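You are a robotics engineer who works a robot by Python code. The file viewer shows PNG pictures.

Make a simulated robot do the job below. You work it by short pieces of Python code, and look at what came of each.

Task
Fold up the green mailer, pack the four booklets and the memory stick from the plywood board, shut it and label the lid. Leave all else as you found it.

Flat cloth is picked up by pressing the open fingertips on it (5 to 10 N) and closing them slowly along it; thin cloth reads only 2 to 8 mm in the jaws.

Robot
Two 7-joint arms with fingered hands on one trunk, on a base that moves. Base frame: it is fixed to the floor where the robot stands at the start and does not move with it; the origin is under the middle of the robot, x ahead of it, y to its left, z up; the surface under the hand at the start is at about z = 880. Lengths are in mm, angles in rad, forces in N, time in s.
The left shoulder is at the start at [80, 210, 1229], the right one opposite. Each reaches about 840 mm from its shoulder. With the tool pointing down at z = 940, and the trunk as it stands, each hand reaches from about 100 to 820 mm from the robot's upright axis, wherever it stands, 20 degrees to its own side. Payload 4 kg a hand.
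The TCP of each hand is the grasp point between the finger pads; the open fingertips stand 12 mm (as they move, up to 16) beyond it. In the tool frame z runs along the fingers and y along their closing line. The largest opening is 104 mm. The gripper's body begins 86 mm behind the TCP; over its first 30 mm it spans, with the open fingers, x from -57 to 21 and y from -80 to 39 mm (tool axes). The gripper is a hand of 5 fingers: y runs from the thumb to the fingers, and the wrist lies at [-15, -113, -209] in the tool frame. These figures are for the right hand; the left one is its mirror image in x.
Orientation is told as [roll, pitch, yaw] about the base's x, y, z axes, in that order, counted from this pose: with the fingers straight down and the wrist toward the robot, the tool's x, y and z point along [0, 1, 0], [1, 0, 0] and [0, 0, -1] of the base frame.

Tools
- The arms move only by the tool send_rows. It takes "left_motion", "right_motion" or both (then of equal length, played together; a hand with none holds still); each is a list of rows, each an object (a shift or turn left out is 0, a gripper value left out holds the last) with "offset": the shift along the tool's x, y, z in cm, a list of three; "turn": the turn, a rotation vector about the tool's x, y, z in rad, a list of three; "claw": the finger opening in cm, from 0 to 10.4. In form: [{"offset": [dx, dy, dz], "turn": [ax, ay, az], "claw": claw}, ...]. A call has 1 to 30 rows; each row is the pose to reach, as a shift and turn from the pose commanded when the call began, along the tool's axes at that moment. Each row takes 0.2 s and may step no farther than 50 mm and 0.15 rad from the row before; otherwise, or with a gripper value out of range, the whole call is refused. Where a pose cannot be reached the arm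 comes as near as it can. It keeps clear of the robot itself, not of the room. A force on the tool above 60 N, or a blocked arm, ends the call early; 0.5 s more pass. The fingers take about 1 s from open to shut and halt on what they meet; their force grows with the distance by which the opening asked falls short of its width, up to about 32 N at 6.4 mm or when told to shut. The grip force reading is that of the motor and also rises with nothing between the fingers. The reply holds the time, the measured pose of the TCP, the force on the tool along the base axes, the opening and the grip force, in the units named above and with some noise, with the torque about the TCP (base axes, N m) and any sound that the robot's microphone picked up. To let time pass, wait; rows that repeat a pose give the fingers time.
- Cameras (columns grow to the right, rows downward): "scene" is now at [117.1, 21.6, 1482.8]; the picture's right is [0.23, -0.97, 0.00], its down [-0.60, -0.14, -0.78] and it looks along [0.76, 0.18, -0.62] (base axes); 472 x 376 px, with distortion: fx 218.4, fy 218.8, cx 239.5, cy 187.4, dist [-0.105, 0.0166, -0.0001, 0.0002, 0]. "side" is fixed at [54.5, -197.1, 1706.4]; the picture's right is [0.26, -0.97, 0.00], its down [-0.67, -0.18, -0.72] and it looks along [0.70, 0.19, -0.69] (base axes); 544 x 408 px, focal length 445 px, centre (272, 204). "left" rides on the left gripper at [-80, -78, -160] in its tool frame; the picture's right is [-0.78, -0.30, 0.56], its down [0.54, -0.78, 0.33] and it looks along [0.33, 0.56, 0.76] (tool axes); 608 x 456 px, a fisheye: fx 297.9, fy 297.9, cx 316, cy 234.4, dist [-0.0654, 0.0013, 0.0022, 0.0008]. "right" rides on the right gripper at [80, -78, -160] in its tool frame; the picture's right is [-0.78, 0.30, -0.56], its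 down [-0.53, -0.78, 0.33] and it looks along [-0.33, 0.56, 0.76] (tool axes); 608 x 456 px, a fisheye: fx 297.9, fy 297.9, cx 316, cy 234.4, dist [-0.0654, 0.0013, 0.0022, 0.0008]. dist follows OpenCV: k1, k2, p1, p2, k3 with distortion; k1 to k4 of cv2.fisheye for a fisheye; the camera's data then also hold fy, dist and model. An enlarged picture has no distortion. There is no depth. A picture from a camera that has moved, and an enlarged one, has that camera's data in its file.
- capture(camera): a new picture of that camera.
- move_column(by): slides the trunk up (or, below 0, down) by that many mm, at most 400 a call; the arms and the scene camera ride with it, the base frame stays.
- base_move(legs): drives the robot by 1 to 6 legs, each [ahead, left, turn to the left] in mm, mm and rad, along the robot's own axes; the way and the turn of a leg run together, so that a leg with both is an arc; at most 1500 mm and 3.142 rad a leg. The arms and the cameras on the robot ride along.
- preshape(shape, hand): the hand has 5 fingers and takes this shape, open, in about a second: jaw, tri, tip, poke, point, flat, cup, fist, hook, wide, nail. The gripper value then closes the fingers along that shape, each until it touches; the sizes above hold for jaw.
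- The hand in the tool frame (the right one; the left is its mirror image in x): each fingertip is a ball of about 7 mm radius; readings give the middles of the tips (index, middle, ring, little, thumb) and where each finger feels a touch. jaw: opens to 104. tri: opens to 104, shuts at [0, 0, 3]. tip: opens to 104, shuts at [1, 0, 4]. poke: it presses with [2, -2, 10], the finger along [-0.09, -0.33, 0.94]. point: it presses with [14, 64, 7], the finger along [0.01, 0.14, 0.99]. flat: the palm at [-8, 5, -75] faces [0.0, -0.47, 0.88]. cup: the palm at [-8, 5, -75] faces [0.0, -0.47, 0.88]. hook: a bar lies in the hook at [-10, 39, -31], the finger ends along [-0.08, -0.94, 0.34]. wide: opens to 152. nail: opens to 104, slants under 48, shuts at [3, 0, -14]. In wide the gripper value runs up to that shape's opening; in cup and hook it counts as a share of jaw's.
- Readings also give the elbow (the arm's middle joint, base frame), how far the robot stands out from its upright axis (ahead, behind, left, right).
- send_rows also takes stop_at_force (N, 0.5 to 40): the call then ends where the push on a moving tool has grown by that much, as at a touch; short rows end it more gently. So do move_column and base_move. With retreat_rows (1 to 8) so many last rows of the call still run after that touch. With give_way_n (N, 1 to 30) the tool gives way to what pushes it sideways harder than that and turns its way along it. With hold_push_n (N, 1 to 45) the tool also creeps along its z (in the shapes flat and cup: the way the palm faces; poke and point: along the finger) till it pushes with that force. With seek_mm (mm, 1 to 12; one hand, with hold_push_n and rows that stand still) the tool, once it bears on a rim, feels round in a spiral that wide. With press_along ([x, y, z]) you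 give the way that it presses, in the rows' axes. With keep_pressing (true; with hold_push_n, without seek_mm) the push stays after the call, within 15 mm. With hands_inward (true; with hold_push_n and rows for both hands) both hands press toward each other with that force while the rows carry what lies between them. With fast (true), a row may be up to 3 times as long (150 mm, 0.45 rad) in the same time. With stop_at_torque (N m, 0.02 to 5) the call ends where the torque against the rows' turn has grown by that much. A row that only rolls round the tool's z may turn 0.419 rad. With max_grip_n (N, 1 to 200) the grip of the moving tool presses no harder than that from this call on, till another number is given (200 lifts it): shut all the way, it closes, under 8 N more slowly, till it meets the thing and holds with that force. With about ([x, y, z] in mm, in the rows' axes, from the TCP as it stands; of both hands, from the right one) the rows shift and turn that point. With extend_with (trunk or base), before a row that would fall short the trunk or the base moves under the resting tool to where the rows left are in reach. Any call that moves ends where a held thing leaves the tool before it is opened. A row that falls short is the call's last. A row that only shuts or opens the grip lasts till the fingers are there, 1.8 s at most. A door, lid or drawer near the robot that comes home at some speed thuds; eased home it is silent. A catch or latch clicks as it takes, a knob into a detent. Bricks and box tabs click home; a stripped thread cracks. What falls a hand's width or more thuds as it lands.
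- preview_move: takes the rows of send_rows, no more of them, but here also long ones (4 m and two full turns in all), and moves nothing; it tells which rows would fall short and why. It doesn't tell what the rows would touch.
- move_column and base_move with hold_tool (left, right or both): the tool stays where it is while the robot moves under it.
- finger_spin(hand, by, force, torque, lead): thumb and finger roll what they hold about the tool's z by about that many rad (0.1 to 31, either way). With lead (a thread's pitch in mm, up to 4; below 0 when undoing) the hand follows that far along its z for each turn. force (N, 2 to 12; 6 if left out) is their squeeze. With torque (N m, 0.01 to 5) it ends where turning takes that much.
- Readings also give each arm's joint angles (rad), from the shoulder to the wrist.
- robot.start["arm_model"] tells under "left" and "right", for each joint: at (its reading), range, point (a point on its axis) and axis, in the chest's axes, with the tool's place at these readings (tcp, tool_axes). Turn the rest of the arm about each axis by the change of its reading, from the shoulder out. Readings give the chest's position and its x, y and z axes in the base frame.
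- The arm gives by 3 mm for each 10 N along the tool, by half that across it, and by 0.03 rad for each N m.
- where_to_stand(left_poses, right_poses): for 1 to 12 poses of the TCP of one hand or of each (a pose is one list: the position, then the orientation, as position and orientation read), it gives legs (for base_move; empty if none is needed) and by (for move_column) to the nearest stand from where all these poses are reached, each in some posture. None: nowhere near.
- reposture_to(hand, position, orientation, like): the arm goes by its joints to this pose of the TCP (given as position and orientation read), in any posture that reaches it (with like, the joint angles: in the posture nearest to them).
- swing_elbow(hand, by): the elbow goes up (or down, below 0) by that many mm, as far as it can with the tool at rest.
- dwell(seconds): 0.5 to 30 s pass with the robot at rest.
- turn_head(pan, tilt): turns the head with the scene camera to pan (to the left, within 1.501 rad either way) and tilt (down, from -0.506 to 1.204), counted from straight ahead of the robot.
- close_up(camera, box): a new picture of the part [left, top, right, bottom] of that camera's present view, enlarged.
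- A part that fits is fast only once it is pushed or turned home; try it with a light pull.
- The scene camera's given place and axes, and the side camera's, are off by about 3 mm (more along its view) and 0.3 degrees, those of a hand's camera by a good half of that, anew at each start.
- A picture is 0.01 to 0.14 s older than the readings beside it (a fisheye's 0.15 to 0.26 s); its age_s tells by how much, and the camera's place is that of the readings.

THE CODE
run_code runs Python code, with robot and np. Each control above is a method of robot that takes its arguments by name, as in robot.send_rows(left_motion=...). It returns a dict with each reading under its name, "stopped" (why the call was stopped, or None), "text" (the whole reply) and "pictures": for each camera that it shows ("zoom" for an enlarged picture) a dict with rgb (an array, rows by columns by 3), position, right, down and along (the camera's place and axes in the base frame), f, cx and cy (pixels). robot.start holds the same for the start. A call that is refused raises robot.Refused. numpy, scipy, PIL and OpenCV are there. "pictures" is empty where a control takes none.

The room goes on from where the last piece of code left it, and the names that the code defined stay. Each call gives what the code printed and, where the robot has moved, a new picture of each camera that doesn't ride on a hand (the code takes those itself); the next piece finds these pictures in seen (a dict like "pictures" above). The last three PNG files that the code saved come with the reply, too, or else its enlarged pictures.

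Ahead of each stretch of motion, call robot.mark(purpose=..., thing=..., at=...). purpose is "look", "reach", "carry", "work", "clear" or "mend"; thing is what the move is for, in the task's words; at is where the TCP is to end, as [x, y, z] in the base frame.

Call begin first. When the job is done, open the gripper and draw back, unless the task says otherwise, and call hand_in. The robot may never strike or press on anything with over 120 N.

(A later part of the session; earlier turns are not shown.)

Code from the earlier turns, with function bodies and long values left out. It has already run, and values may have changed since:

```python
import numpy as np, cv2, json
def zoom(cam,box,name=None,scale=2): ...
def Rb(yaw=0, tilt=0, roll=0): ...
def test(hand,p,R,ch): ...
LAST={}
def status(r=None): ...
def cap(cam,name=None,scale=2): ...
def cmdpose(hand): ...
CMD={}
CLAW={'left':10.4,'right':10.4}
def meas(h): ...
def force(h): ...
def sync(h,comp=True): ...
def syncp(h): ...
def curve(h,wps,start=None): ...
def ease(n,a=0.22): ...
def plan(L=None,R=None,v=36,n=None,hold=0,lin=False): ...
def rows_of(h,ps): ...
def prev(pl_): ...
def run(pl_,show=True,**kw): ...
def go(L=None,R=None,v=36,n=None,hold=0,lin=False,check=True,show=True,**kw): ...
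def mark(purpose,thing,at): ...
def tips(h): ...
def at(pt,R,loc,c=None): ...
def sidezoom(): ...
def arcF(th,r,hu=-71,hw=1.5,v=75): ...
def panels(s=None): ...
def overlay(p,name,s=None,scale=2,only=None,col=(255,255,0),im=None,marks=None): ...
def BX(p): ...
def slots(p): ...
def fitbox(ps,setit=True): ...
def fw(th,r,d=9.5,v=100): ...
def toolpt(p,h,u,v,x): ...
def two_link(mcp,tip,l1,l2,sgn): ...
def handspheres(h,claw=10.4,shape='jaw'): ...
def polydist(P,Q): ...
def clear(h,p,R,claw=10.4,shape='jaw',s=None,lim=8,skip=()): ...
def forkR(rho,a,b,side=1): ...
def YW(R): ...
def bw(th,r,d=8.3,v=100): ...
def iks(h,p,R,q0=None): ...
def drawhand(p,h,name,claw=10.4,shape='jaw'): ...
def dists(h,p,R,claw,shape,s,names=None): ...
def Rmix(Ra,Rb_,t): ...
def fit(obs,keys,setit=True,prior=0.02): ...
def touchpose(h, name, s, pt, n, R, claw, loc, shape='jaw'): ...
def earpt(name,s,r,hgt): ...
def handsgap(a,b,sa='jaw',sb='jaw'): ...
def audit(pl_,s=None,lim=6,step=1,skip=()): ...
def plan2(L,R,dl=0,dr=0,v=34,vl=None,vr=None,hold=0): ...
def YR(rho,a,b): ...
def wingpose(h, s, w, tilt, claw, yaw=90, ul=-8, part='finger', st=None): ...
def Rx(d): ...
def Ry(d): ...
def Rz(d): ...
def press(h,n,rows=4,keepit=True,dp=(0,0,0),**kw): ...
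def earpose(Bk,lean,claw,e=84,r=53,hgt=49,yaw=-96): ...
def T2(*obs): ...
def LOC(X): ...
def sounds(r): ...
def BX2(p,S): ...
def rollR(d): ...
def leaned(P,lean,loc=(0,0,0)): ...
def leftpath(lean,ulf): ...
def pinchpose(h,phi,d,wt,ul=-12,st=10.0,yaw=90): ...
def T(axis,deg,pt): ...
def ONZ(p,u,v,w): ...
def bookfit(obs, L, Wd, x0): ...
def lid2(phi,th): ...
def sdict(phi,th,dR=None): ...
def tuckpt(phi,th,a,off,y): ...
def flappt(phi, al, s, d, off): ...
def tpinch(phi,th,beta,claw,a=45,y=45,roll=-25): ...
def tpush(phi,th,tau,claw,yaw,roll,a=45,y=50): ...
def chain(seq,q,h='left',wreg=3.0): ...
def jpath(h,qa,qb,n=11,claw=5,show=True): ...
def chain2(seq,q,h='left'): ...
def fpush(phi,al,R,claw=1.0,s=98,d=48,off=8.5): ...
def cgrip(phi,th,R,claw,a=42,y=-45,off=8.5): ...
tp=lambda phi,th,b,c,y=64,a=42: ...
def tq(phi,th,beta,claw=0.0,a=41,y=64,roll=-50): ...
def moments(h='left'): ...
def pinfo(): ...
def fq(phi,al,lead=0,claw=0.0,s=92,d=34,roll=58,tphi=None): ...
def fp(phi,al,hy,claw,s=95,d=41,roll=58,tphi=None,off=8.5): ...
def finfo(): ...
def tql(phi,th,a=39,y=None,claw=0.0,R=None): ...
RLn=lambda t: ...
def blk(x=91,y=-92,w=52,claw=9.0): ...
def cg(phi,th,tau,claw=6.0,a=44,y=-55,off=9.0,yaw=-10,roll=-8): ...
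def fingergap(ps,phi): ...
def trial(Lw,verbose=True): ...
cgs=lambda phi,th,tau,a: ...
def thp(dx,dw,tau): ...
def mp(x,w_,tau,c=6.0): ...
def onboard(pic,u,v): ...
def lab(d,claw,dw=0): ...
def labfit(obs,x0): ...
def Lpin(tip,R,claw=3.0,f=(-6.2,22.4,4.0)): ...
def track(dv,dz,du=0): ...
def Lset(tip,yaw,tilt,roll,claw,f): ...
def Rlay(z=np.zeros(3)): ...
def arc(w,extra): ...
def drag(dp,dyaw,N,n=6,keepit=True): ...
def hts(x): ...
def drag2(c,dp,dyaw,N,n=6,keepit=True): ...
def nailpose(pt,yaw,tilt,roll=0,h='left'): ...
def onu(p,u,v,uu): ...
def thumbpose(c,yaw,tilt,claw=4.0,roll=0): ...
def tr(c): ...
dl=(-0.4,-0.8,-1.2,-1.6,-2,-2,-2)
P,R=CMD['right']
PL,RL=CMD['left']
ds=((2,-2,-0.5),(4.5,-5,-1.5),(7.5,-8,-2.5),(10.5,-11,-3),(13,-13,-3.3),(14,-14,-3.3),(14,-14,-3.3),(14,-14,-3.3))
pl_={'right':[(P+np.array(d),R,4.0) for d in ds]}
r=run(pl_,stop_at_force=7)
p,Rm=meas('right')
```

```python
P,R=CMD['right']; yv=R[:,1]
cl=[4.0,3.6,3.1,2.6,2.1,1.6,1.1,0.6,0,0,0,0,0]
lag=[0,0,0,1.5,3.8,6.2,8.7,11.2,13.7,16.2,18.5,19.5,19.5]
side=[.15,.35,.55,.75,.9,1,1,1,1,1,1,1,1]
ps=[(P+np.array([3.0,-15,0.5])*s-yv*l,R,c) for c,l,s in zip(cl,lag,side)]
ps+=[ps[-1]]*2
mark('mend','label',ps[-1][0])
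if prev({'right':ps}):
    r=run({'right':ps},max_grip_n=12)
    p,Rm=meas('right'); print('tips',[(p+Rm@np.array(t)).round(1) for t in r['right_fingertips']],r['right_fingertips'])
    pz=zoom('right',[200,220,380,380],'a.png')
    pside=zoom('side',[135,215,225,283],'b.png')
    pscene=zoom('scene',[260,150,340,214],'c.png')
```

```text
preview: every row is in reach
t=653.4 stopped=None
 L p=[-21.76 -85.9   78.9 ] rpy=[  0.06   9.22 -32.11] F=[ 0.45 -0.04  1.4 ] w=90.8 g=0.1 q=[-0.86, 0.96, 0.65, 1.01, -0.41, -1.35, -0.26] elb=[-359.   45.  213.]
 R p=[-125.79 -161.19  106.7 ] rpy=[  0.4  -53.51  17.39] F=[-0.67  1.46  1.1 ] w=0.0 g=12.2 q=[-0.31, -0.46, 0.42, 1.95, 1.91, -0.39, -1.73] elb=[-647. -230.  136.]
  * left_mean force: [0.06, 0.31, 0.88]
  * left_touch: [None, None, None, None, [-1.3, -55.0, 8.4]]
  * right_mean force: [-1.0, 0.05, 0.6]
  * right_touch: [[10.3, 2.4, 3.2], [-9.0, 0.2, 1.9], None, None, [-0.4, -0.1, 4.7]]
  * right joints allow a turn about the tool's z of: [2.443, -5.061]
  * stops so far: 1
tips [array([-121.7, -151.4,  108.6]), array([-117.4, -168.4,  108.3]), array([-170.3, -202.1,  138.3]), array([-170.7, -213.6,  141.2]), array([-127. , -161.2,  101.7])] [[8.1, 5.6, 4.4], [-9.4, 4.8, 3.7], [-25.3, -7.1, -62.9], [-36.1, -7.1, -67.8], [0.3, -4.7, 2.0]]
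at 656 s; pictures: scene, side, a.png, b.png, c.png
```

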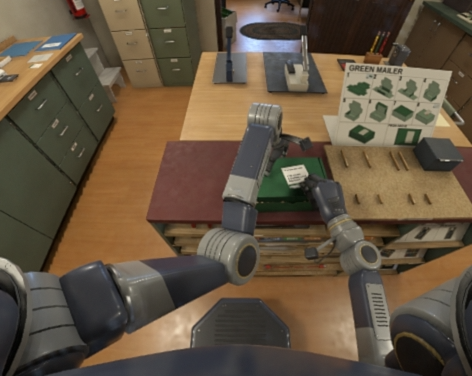

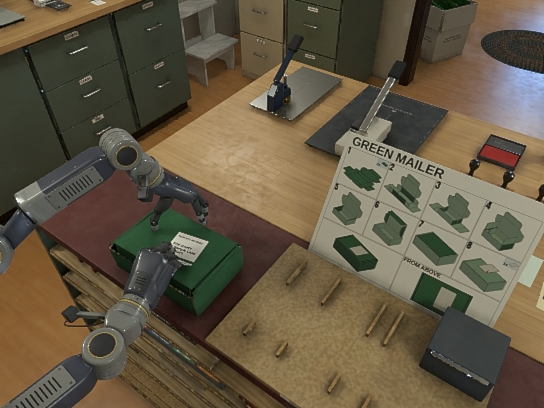

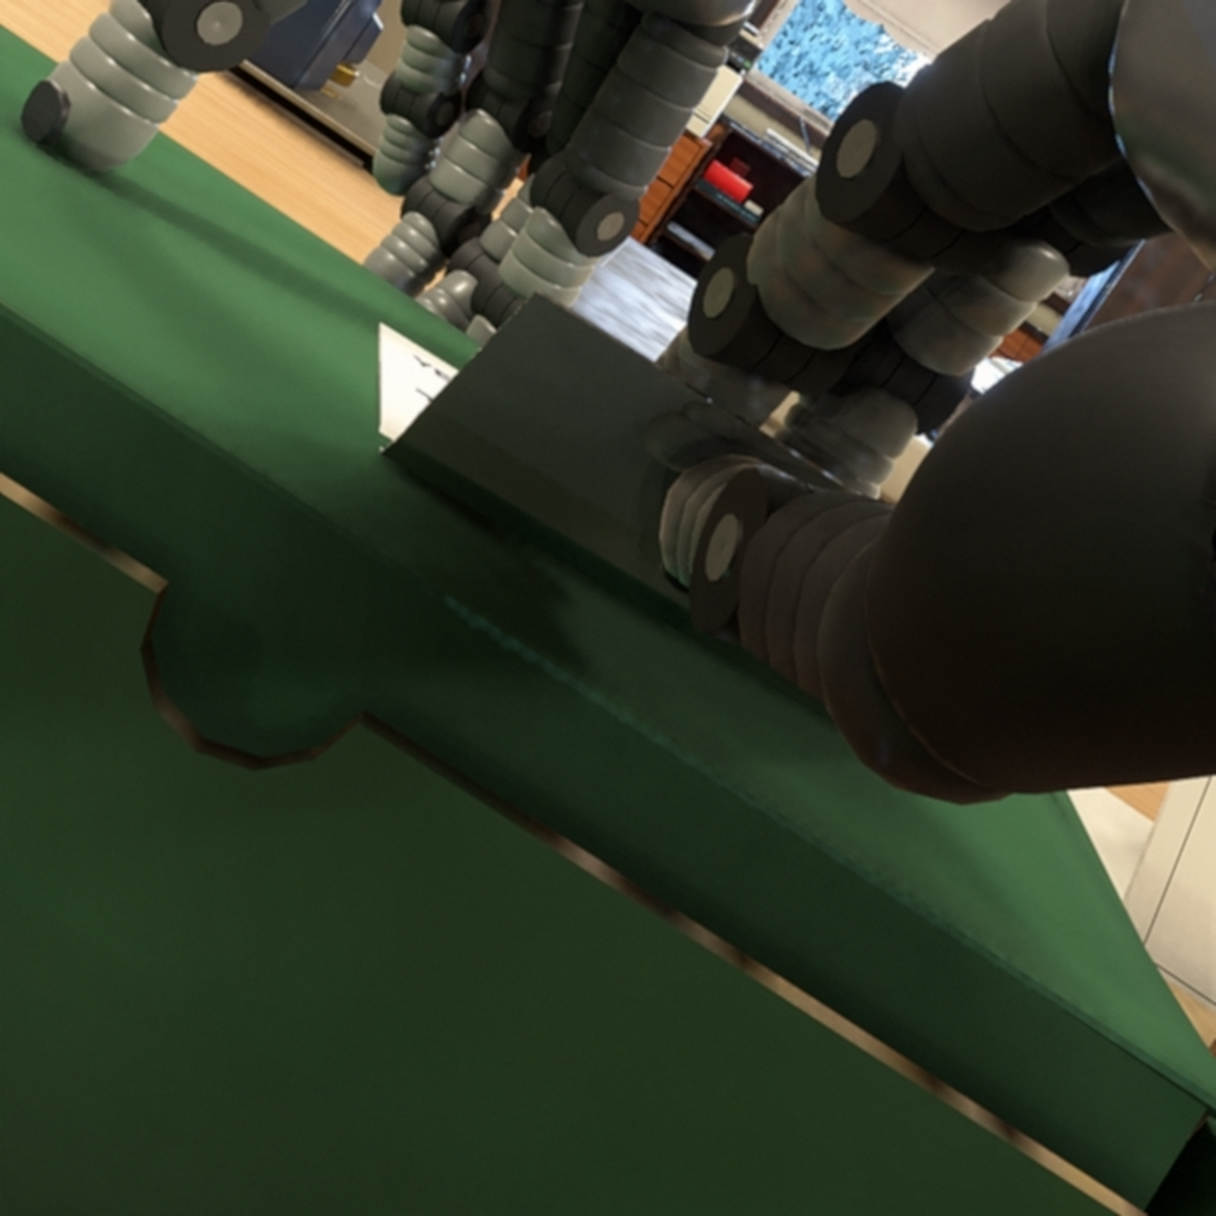

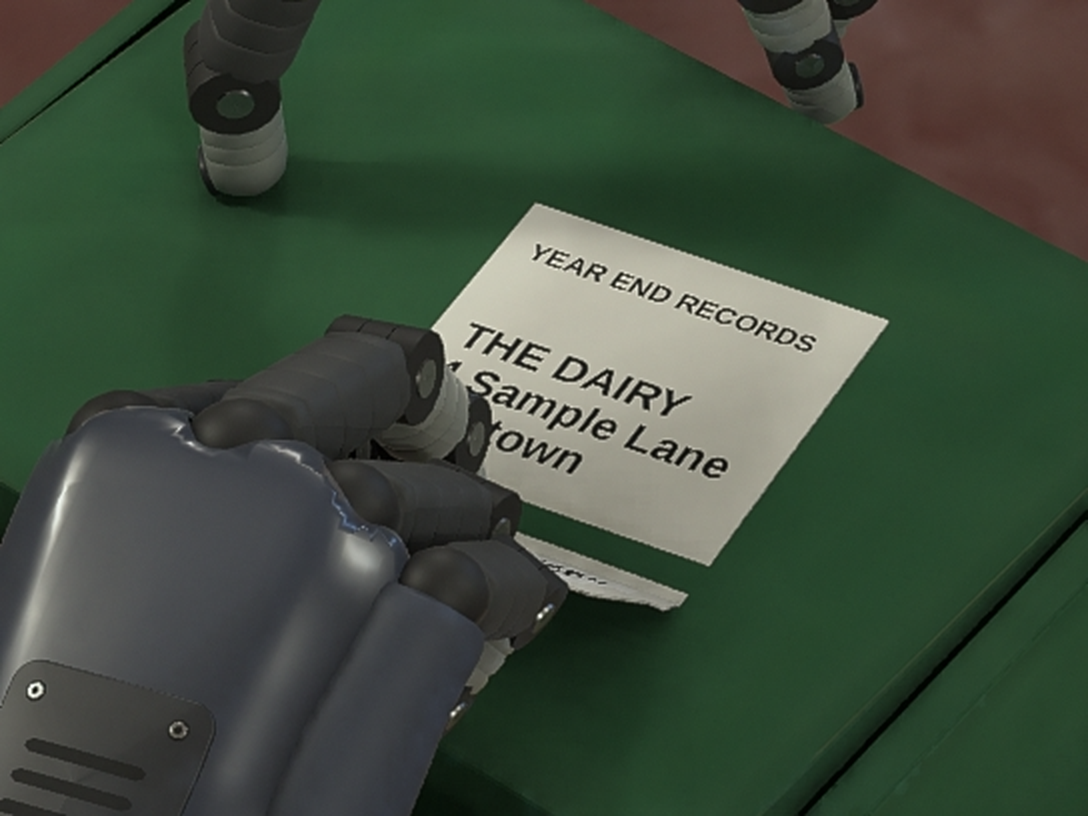

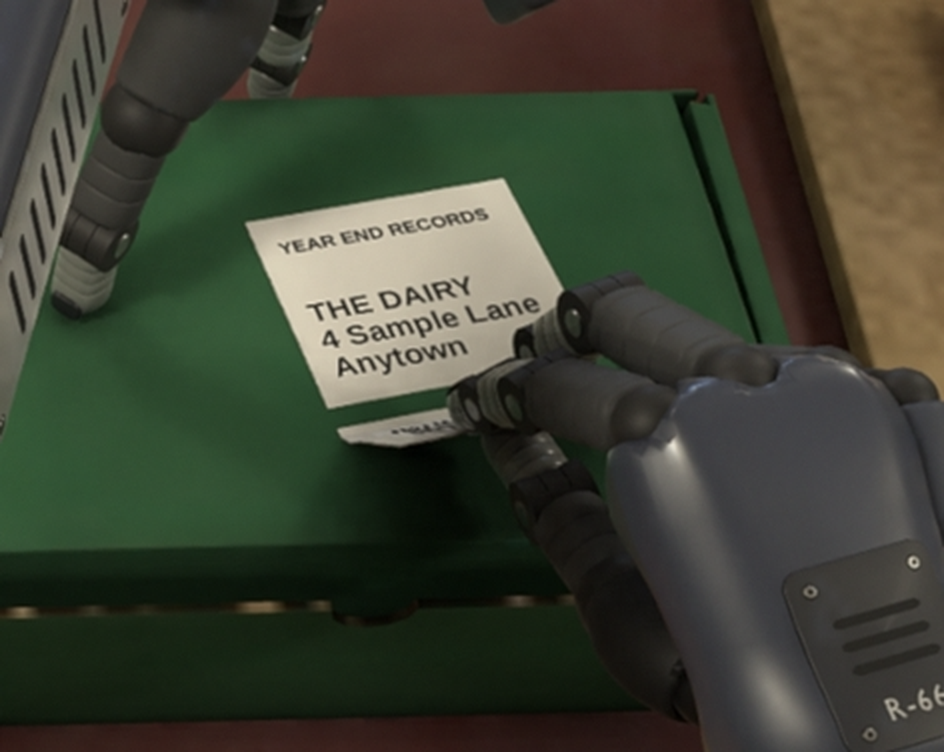

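```python
print(CMD, CLAW)
a=zoom('side',[100,170,280,310],'a.png')
b=zoom('scene',[240,130,360,226],'b.png')
c=cap('right','c.png')
```

```text
{'left': (array([-21.47, -85.13,  77.28]), array([[ 0.53,  0.84, -0.13],
       [ 0.85, -0.52,  0.08],
       [ 0.  , -0.16, -0.99]])), 'right': (array([-124.74, -160.56,  106.17]), array([[-0.31,  0.57,  0.77],
       [ 0.95,  0.18,  0.25],
       [ 0.  ,  0.8 , -0.59]]))} {'left': 10.0, 'right': 0}
at 660 s; pictures: a.png, b.png, c.png
```

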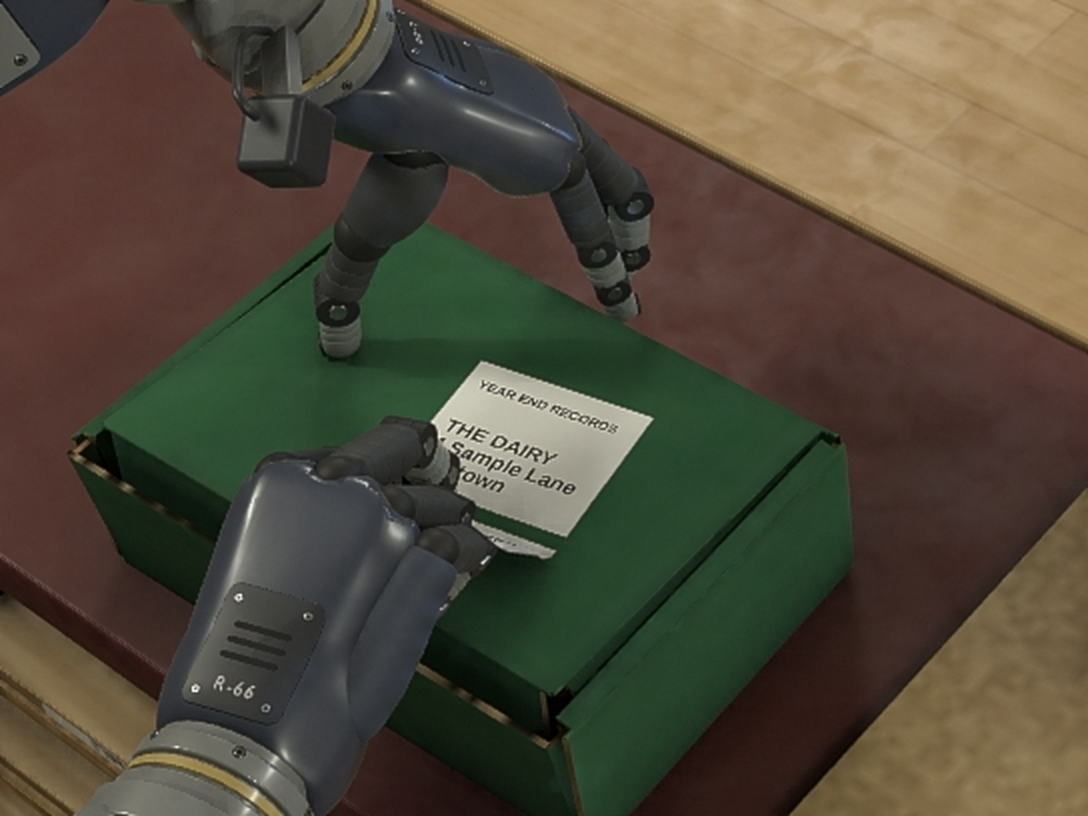

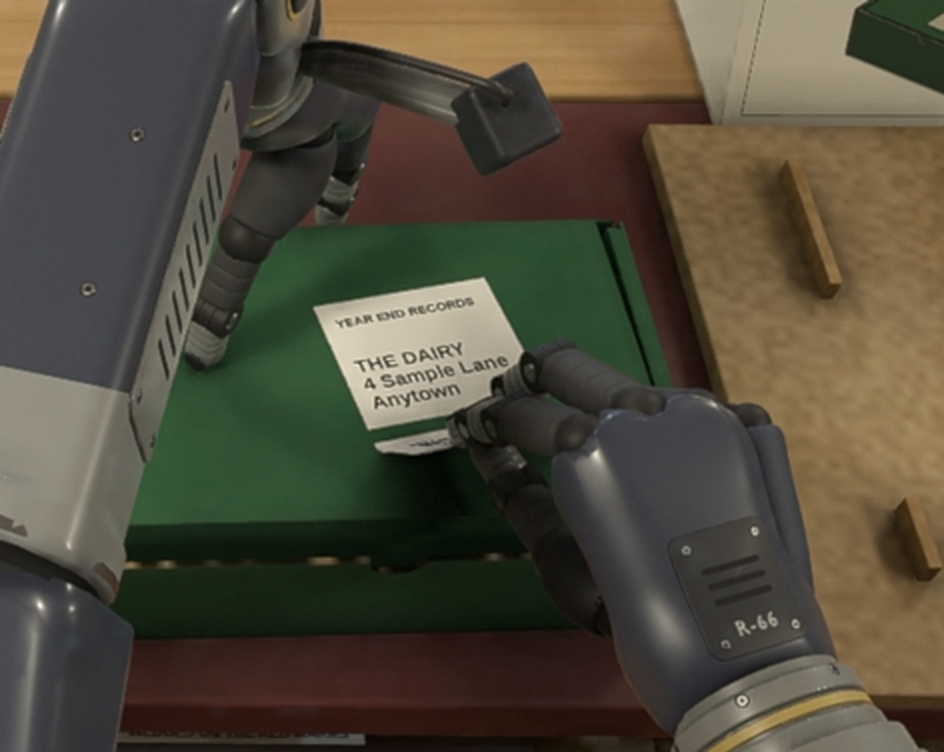

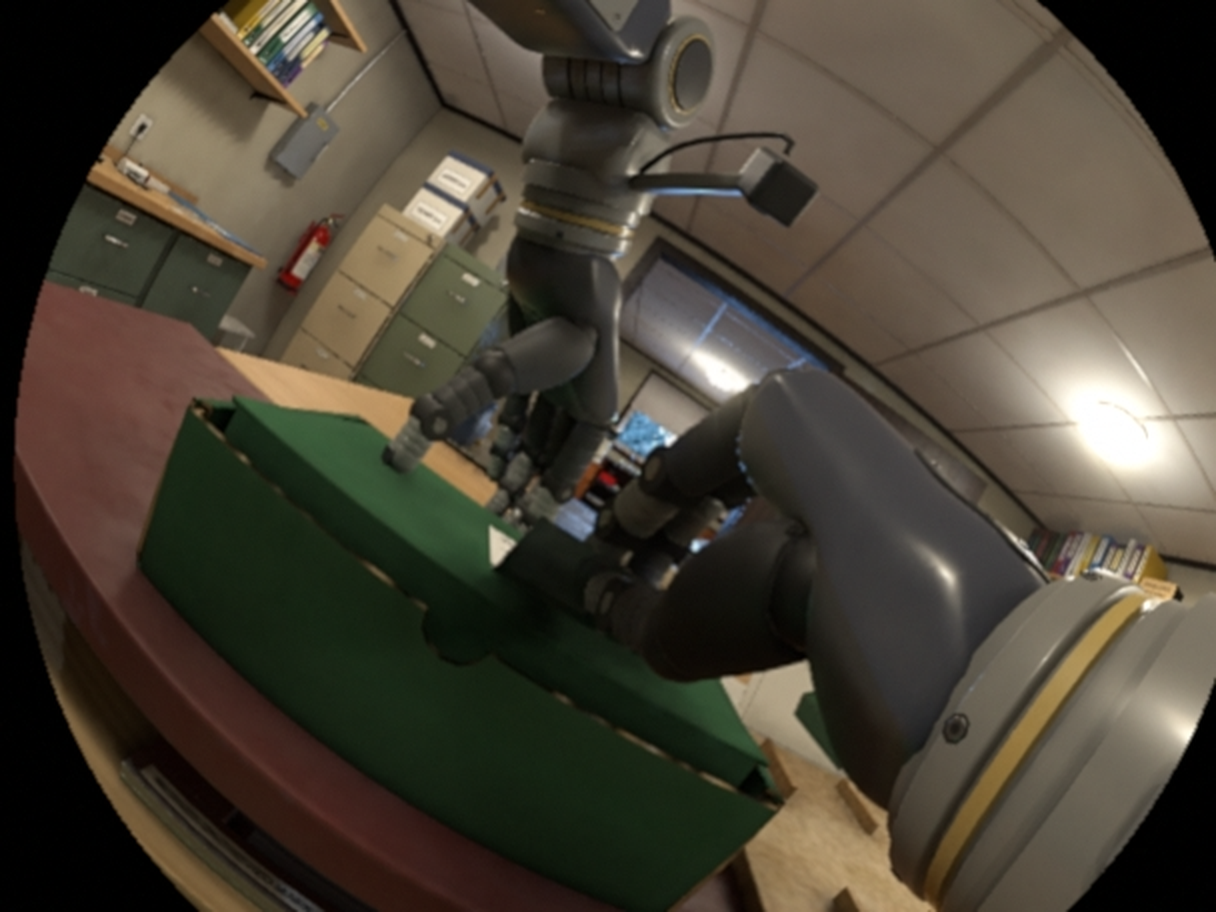

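```python
pL,RL=CMD['left']; pR,RR=CMD['right']
ex=np.array([np.cos(np.radians(10.4)),np.sin(np.radians(10.4)),0])
pl_=plan(L=[(pL+np.array([0,0,-9.]),RL,10.0)],R=[(pR+ex*7+np.array([0,0,1.]),Rb(15.5,46,0),0)],n=8,hold=2)
print(prev(pl_))
try: audit(pl_,30)
except Exception as e: print('audit',e)
```

```text
preview: every row is in reach
True
audit 'int' object is not a mapping
at 663 s; pictures: scene, side
```

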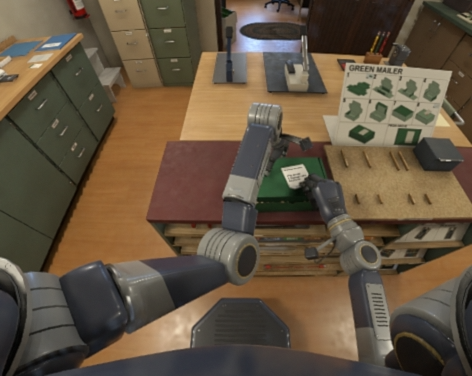

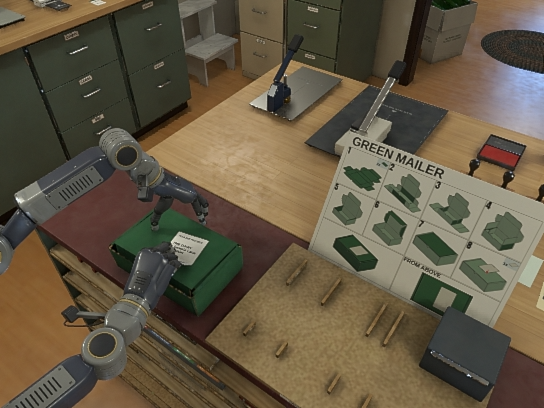

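```python
status(LAST)
```

```text
t=653.4 stopped=None
 L p=[-21.76 -85.9   78.9 ] rpy=[  0.06   9.22 -32.11] F=[ 0.45 -0.04  1.4 ] w=90.8 g=0.1 q=[-0.86, 0.96, 0.65, 1.01, -0.41, -1.35, -0.26] elb=[-359.   45.  213.]
 R p=[-125.79 -161.19  106.7 ] rpy=[  0.4  -53.51  17.39] F=[-0.67  1.46  1.1 ] w=0.0 g=12.2 q=[-0.31, -0.46, 0.42, 1.95, 1.91, -0.39, -1.73] elb=[-647. -230.  136.]
  * right joints allow a turn about the tool's z of: [2.443, -5.061]
  * left_mean force: [0.06, 0.31, 0.88]
  * right_mean force: [-1.0, 0.05, 0.6]
  * right_touch: [[10.3, 2.4, 3.2], [-9.0, 0.2, 1.9], None, None, [-0.4, -0.1, 4.7]]
  * stopped in row 3 (right hand): the force on the tool changed by as much as was asked; the commanded pose now lies on the row's line, as far along as the tool got
  * stopped in row 2 (right hand): the held thing left the tool; the commanded pose is now the measured one
  * stopped in row 4 (right hand): the force on the tool changed by as much as was asked; the commanded pose now lies on the row's line, as far along as the tool got
  * right hand out of reach, approached as far as the arm can: row 10 (row 10: joint 1 at its end (1 is at the shoulder); short by 35.0 mm and 0.052 rad)
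  * left joints allow a turn about the tool's z of: [1.047, -1.396]
  * left_touch: [None, None, None, None, [-1.3, -55.0, 8.4]]
  * stopped in row 5 (left hand): the force on the tool changed by as much as was asked; the commanded pose now lies on the row's line, as far along as the tool got
  * stops so far: 1
  * stopped in row 11 (right hand): the arm was blocked (arm near the robot's body); the commanded pose is now the measured one
  * left_still pressing with: 14
  * stopped in row 8 (right hand): the force on the tool changed by as much as was asked; the commanded pose now lies on the row's line, as far along as the tool got
  * stopped in row 9 (right hand): the force on the tool changed by as much as was asked; the commanded pose now lies on the row's line, as far along as the tool got
at 663 s; pictures: none, as the robot has not moved
```

```python
for w,t,u in [(107,46,-118),(130,44,-105),(155,44,-85),(175,44,-75)]:
    print(w,t,round(handsgap((CMD['left'][0]+[0,0,-9],RL,10.0),(np.array([u,-155,w]),Rb(14,t,0),0.0))))
mark('mend','label',pl_['right'][-1][0])
r=run(pl_)
a=zoom('side',[100,170,280,310],'a.png')
b=zoom('scene',[240,130,360,226],'b.png')
c=zoom('right',[150,170,390,350],'c.png')
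```

```text
107 46 50
130 44 24
155 44 0
175 44 -9
t=665.5 stopped=None
 L p=[-21.34 -86.71  71.9 ] rpy=[  0.     9.51 -32.  ] F=[ 0.26 -1.51  6.2 ] w=92.6 g=0.0 q=[-0.86, 0.96, 0.65, 0.99, -0.41, -1.34, -0.25] elb=[-359.   47.  212.]
 R p=[-120.48 -160.22  109.  ] rpy=[ -0.   -46.12  15.5 ] F=[-1.81  3.05 -1.  ] w=0.0 g=11.7 q=[-0.48, -0.45, 0.51, 2.03, 1.14, -0.29, -0.93] elb=[-636. -251.  134.]
  * left_mean force: [-0.4, -0.71, 5.55]
  * left_touch: [None, None, None, None, [0.6, -55.3, 8.0]]
  * right_mean force: [-0.65, 2.97, 0.39]
  * right_touch: [[8.1, 1.5, 2.6], [-9.6, 1.5, 2.2], None, None, [0.2, 0.5, 3.7]]
  * left joints allow a turn about the tool's z of: [1.047, -1.396]
  * right joints allow a turn about the tool's z of: [0.524, -1.92]
  * stops so far: 1
at 668 s; pictures: scene, side, a.png, b.png, c.png
```

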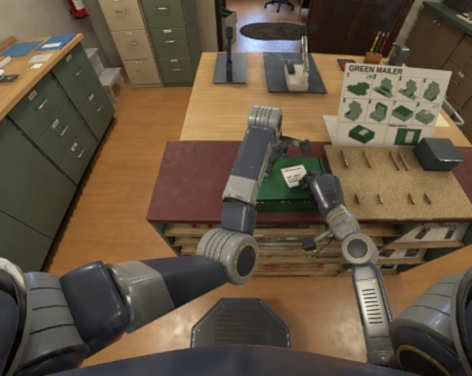

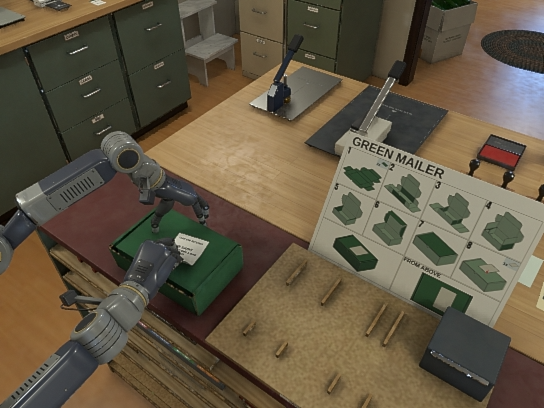

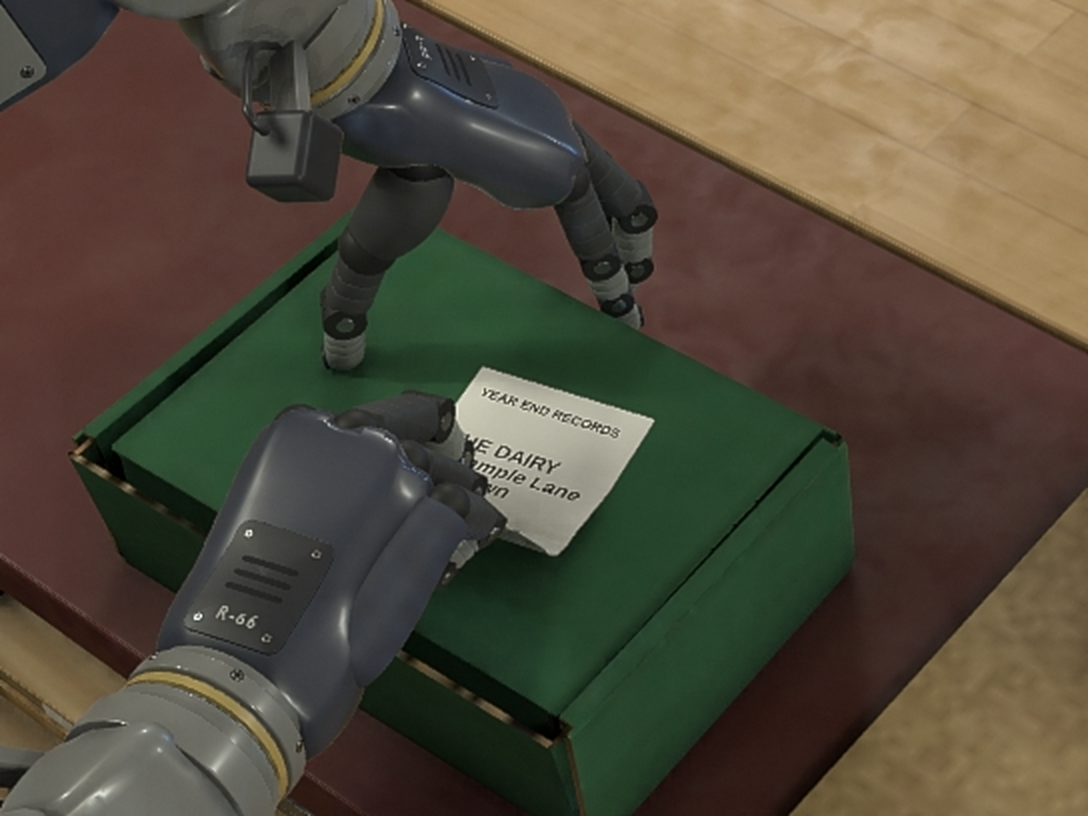

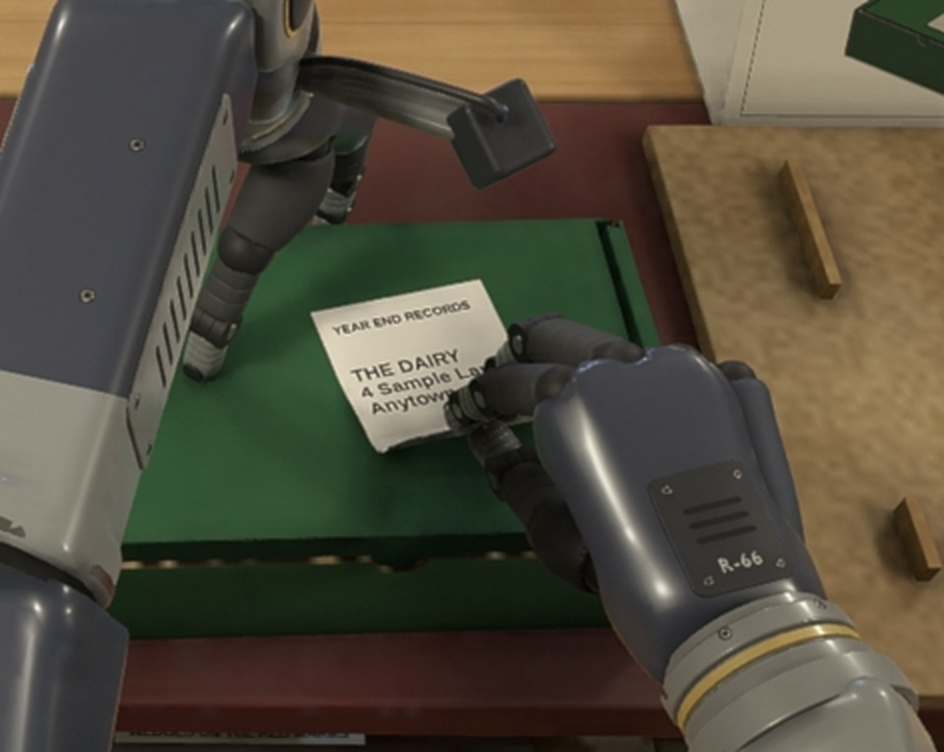

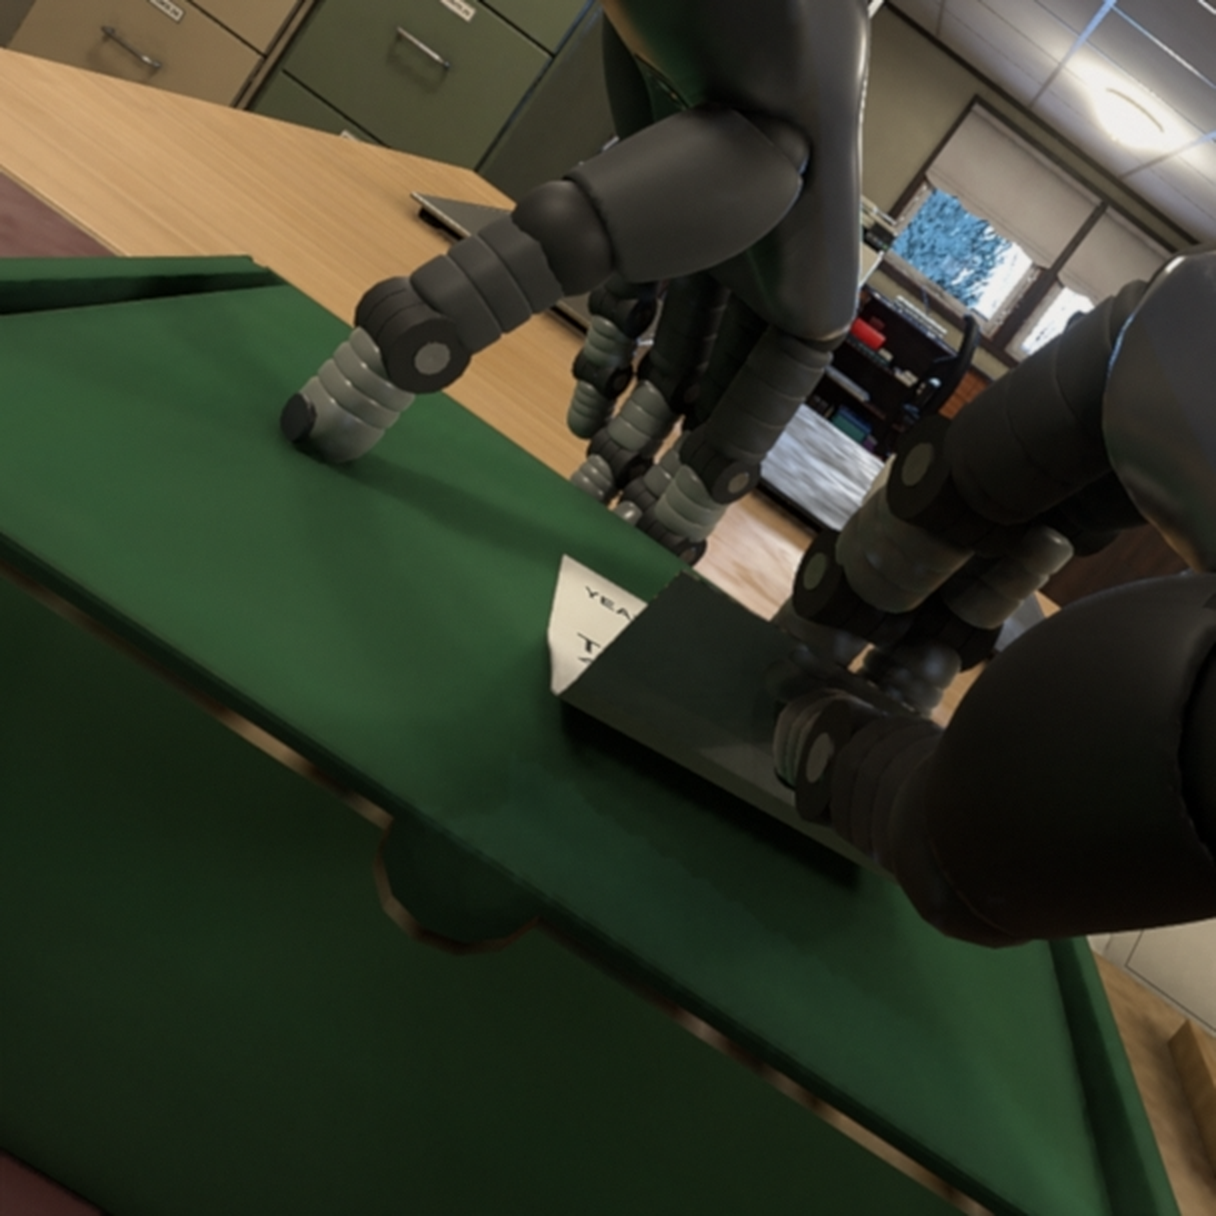

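```python
def gapname(a,b,sa='jaw',sb='jaw'):
    Nl,Pl,rl=handspheres('left',a[2],sa); Nr,Pr,rr=handspheres('right',b[2],sb)
    D=(np.linalg.norm((a[0]+Pl@a[1].T)[:,None]-(b[0]+Pr@b[1].T)[None],axis=2)-rl[:,None]-rr[None])
    i,j=np.unravel_index(D.argmin(),D.shape); return round(D.min()),Nl[i],Nr[j]
Lp=(*CMD['left'],10.0)
for w,t,u in [(109,46,-120),(120,48,-112),(128,50,-104),(135,50,-104),(135,54,-104),(140,54,-106),(140,54,-112),(145,54,-112)]:
    print(w,t,u,gapname(Lp,(np.array([u,-158,w]),Rb(16.5,t,0),0.0)))
```

```text
109 46 -120 (51, 'cam', 'i1')
120 48 -112 (41, 'cam', 'i1')
128 50 -104 (34, 'cam', 'i1')
135 50 -104 (29, 'cam', 'i1')
135 54 -104 (34, 'cam', 'i1')
140 54 -106 (31, 'cam', 'i1')
140 54 -112 (35, 'cam', 'i1')
145 54 -112 (31, 'cam', 'i1')
at 668 s; pictures: none, as the robot has not moved
```

```python
tgt=np.array([-105,-156.5,136.])
pl_=plan(R=[(np.array([-111,-157.8,122.]),Rb(16.5,49,0),0),(tgt,Rb(17,52,0),0)],n=6,hold=2)
if prev(pl_):
    mark('mend','label',tgt)
    r=run(pl_,stop_at_force=9)
a=zoom('side',[100,170,280,310],'a.png')
b=zoom('scene',[240,130,360,226],'b.png')
c=zoom('right',[150,190,390,400],'c.png')
```

```text
preview: every row is in reach
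t=672.8 stopped=None
 L p=[-21.29 -87.12  71.8 ] rpy=[ -0.06   9.57 -32.  ] F=[-0.48 -1.26  5.3 ] w=92.4 g=0.0 q=[-0.86, 0.96, 0.65, 0.99, -0.41, -1.34, -0.25] elb=[-359.   47.  212.]
 R p=[-106.95 -156.42  134.7 ] rpy=[  0.34 -51.62  16.87] F=[ 1.4   3.32 -4.1 ] w=0.0 g=11.9 q=[-0.62, -0.44, 0.63, 2.02, 1.42, -0.26, -1.16] elb=[-626. -263.  135.]
  * left_mean force: [-1.08, -0.77, 5.55]
  * left_touch: [None, None, None, None, [0.2, -54.7, 8.1]]
  * right_mean force: [2.57, 2.45, -4.35]
  * right_touch: [[8.0, -0.1, 3.0], [-10.3, 0.1, 1.1], None, None, [-1.9, -0.7, 4.1]]
  * right joints allow a turn about the tool's z of: [0.349, -1.92]
  * stops so far: 1
at 676 s; pictures: scene, side, a.png, b.png, c.png
```

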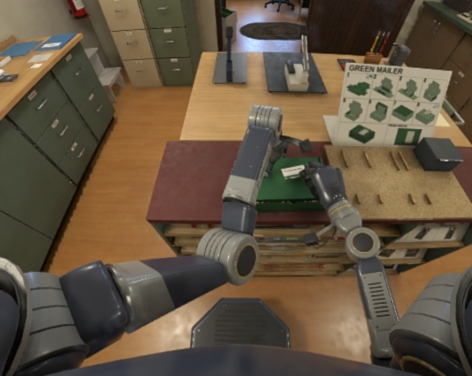

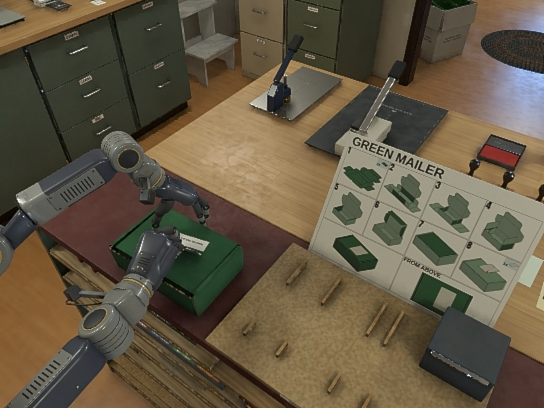

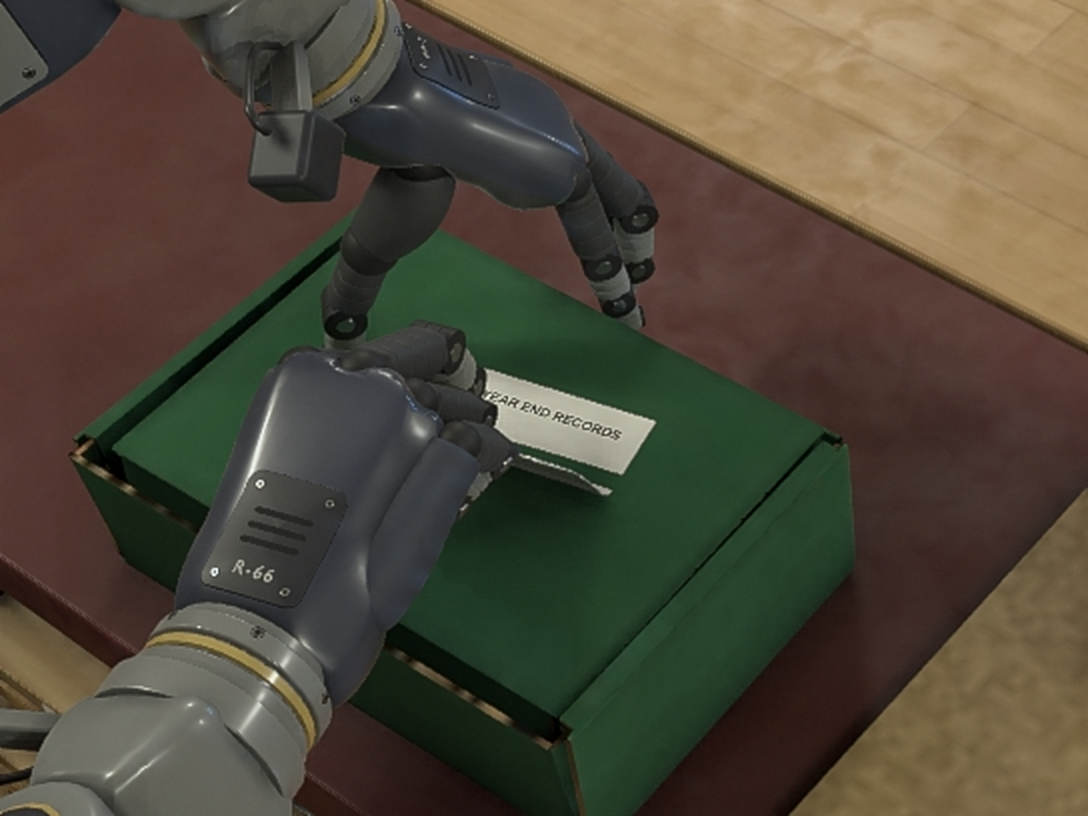

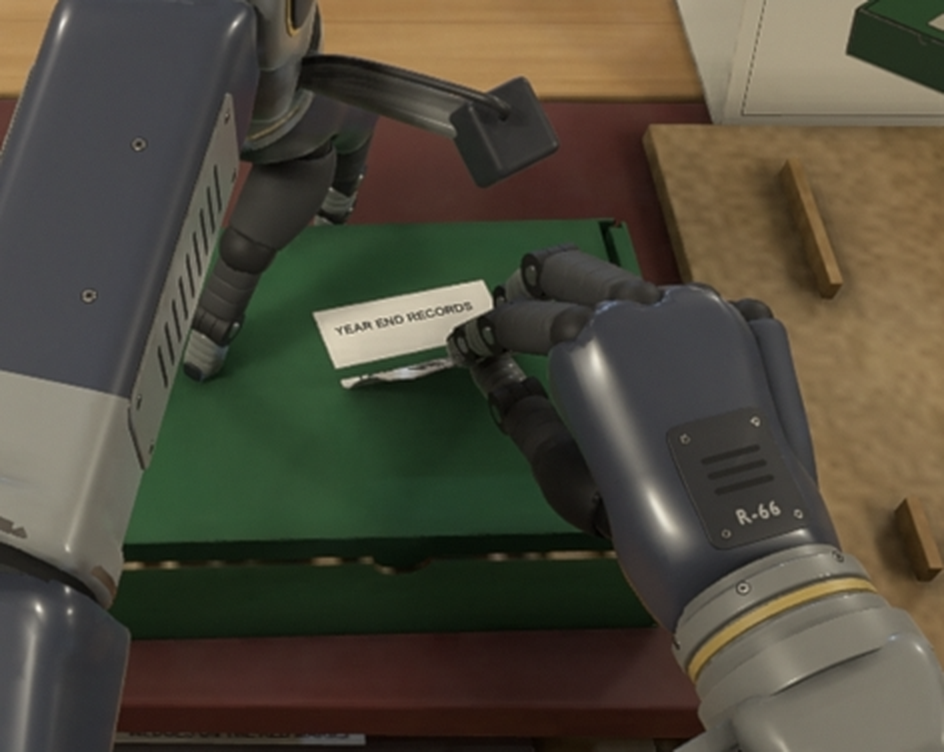

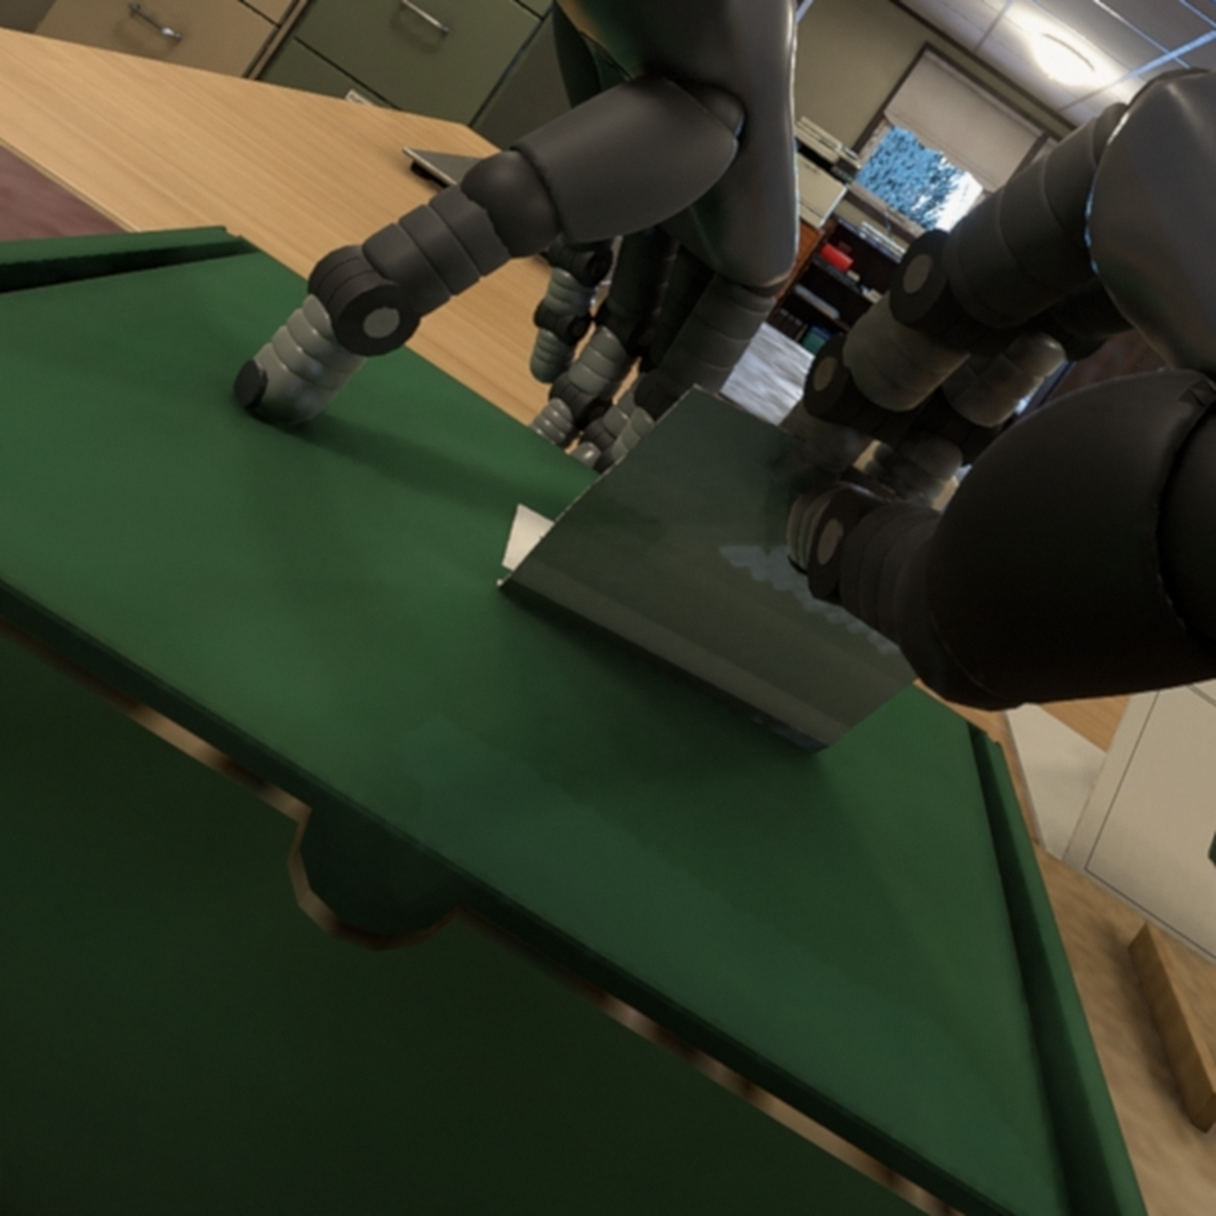

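```python
pL,RL=CMD['left']; pR,RR=CMD['right']
tgt=pR+np.array([4,1.5,9.])
pl_=plan(L=[(pL+np.array([0,0,-3.]),RL,10.0)],R=[(tgt,Rb(17,53,0),0)],n=5,hold=2,lin=True)
print(gapname(pl_['left'][-1],pl_['right'][-1]))
if prev(pl_):
    mark('mend','label',tgt)
    r=run(pl_,stop_at_force=12)
a=zoom('side',[100,170,280,310],'a.png')
b=zoom('scene',[240,130,360,226],'b.png')
c=zoom('right',[150,190,390,400],'c.png')
```

```text
(21, 'cam', 'i1')
preview: every row is in reach
t=679.6 stopped=None
 L p=[-20.24 -87.36  70.2 ] rpy=[ -0.17   9.68 -31.88] F=[-0.07 -2.06  9.3 ] w=92.5 g=0.1 q=[-0.85, 0.96, 0.65, 0.98, -0.41, -1.34, -0.25] elb=[-358.   44.  214.]
 R p=[-103.37 -155.15  145.5 ] rpy=[  0.   -53.    16.99] F=[-0.06 -0.13 -0.2 ] w=0.0 g=11.7 q=[-0.62, -0.42, 0.64, 2.03, 1.4, -0.26, -1.13] elb=[-620. -259.  128.]
  * left_mean force: [-0.38, -1.96, 7.99]
  * left_touch: [None, None, None, None, [0.9, -57.1, 6.7]]
  * right_mean force: [-0.1, -0.06, 0.18]
  * right_touch: [[7.0, 0.6, 3.3], [-10.9, -0.2, 1.0], None, None, [-2.5, -0.5, 3.0]]
  * left joints allow a turn about the tool's z of: [1.047, -1.396]
  * right joints allow a turn about the tool's z of: [0.175, -1.92]
  * stops so far: 1
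at 682 s; pictures: scene, side, a.png, b.png, c.png
```

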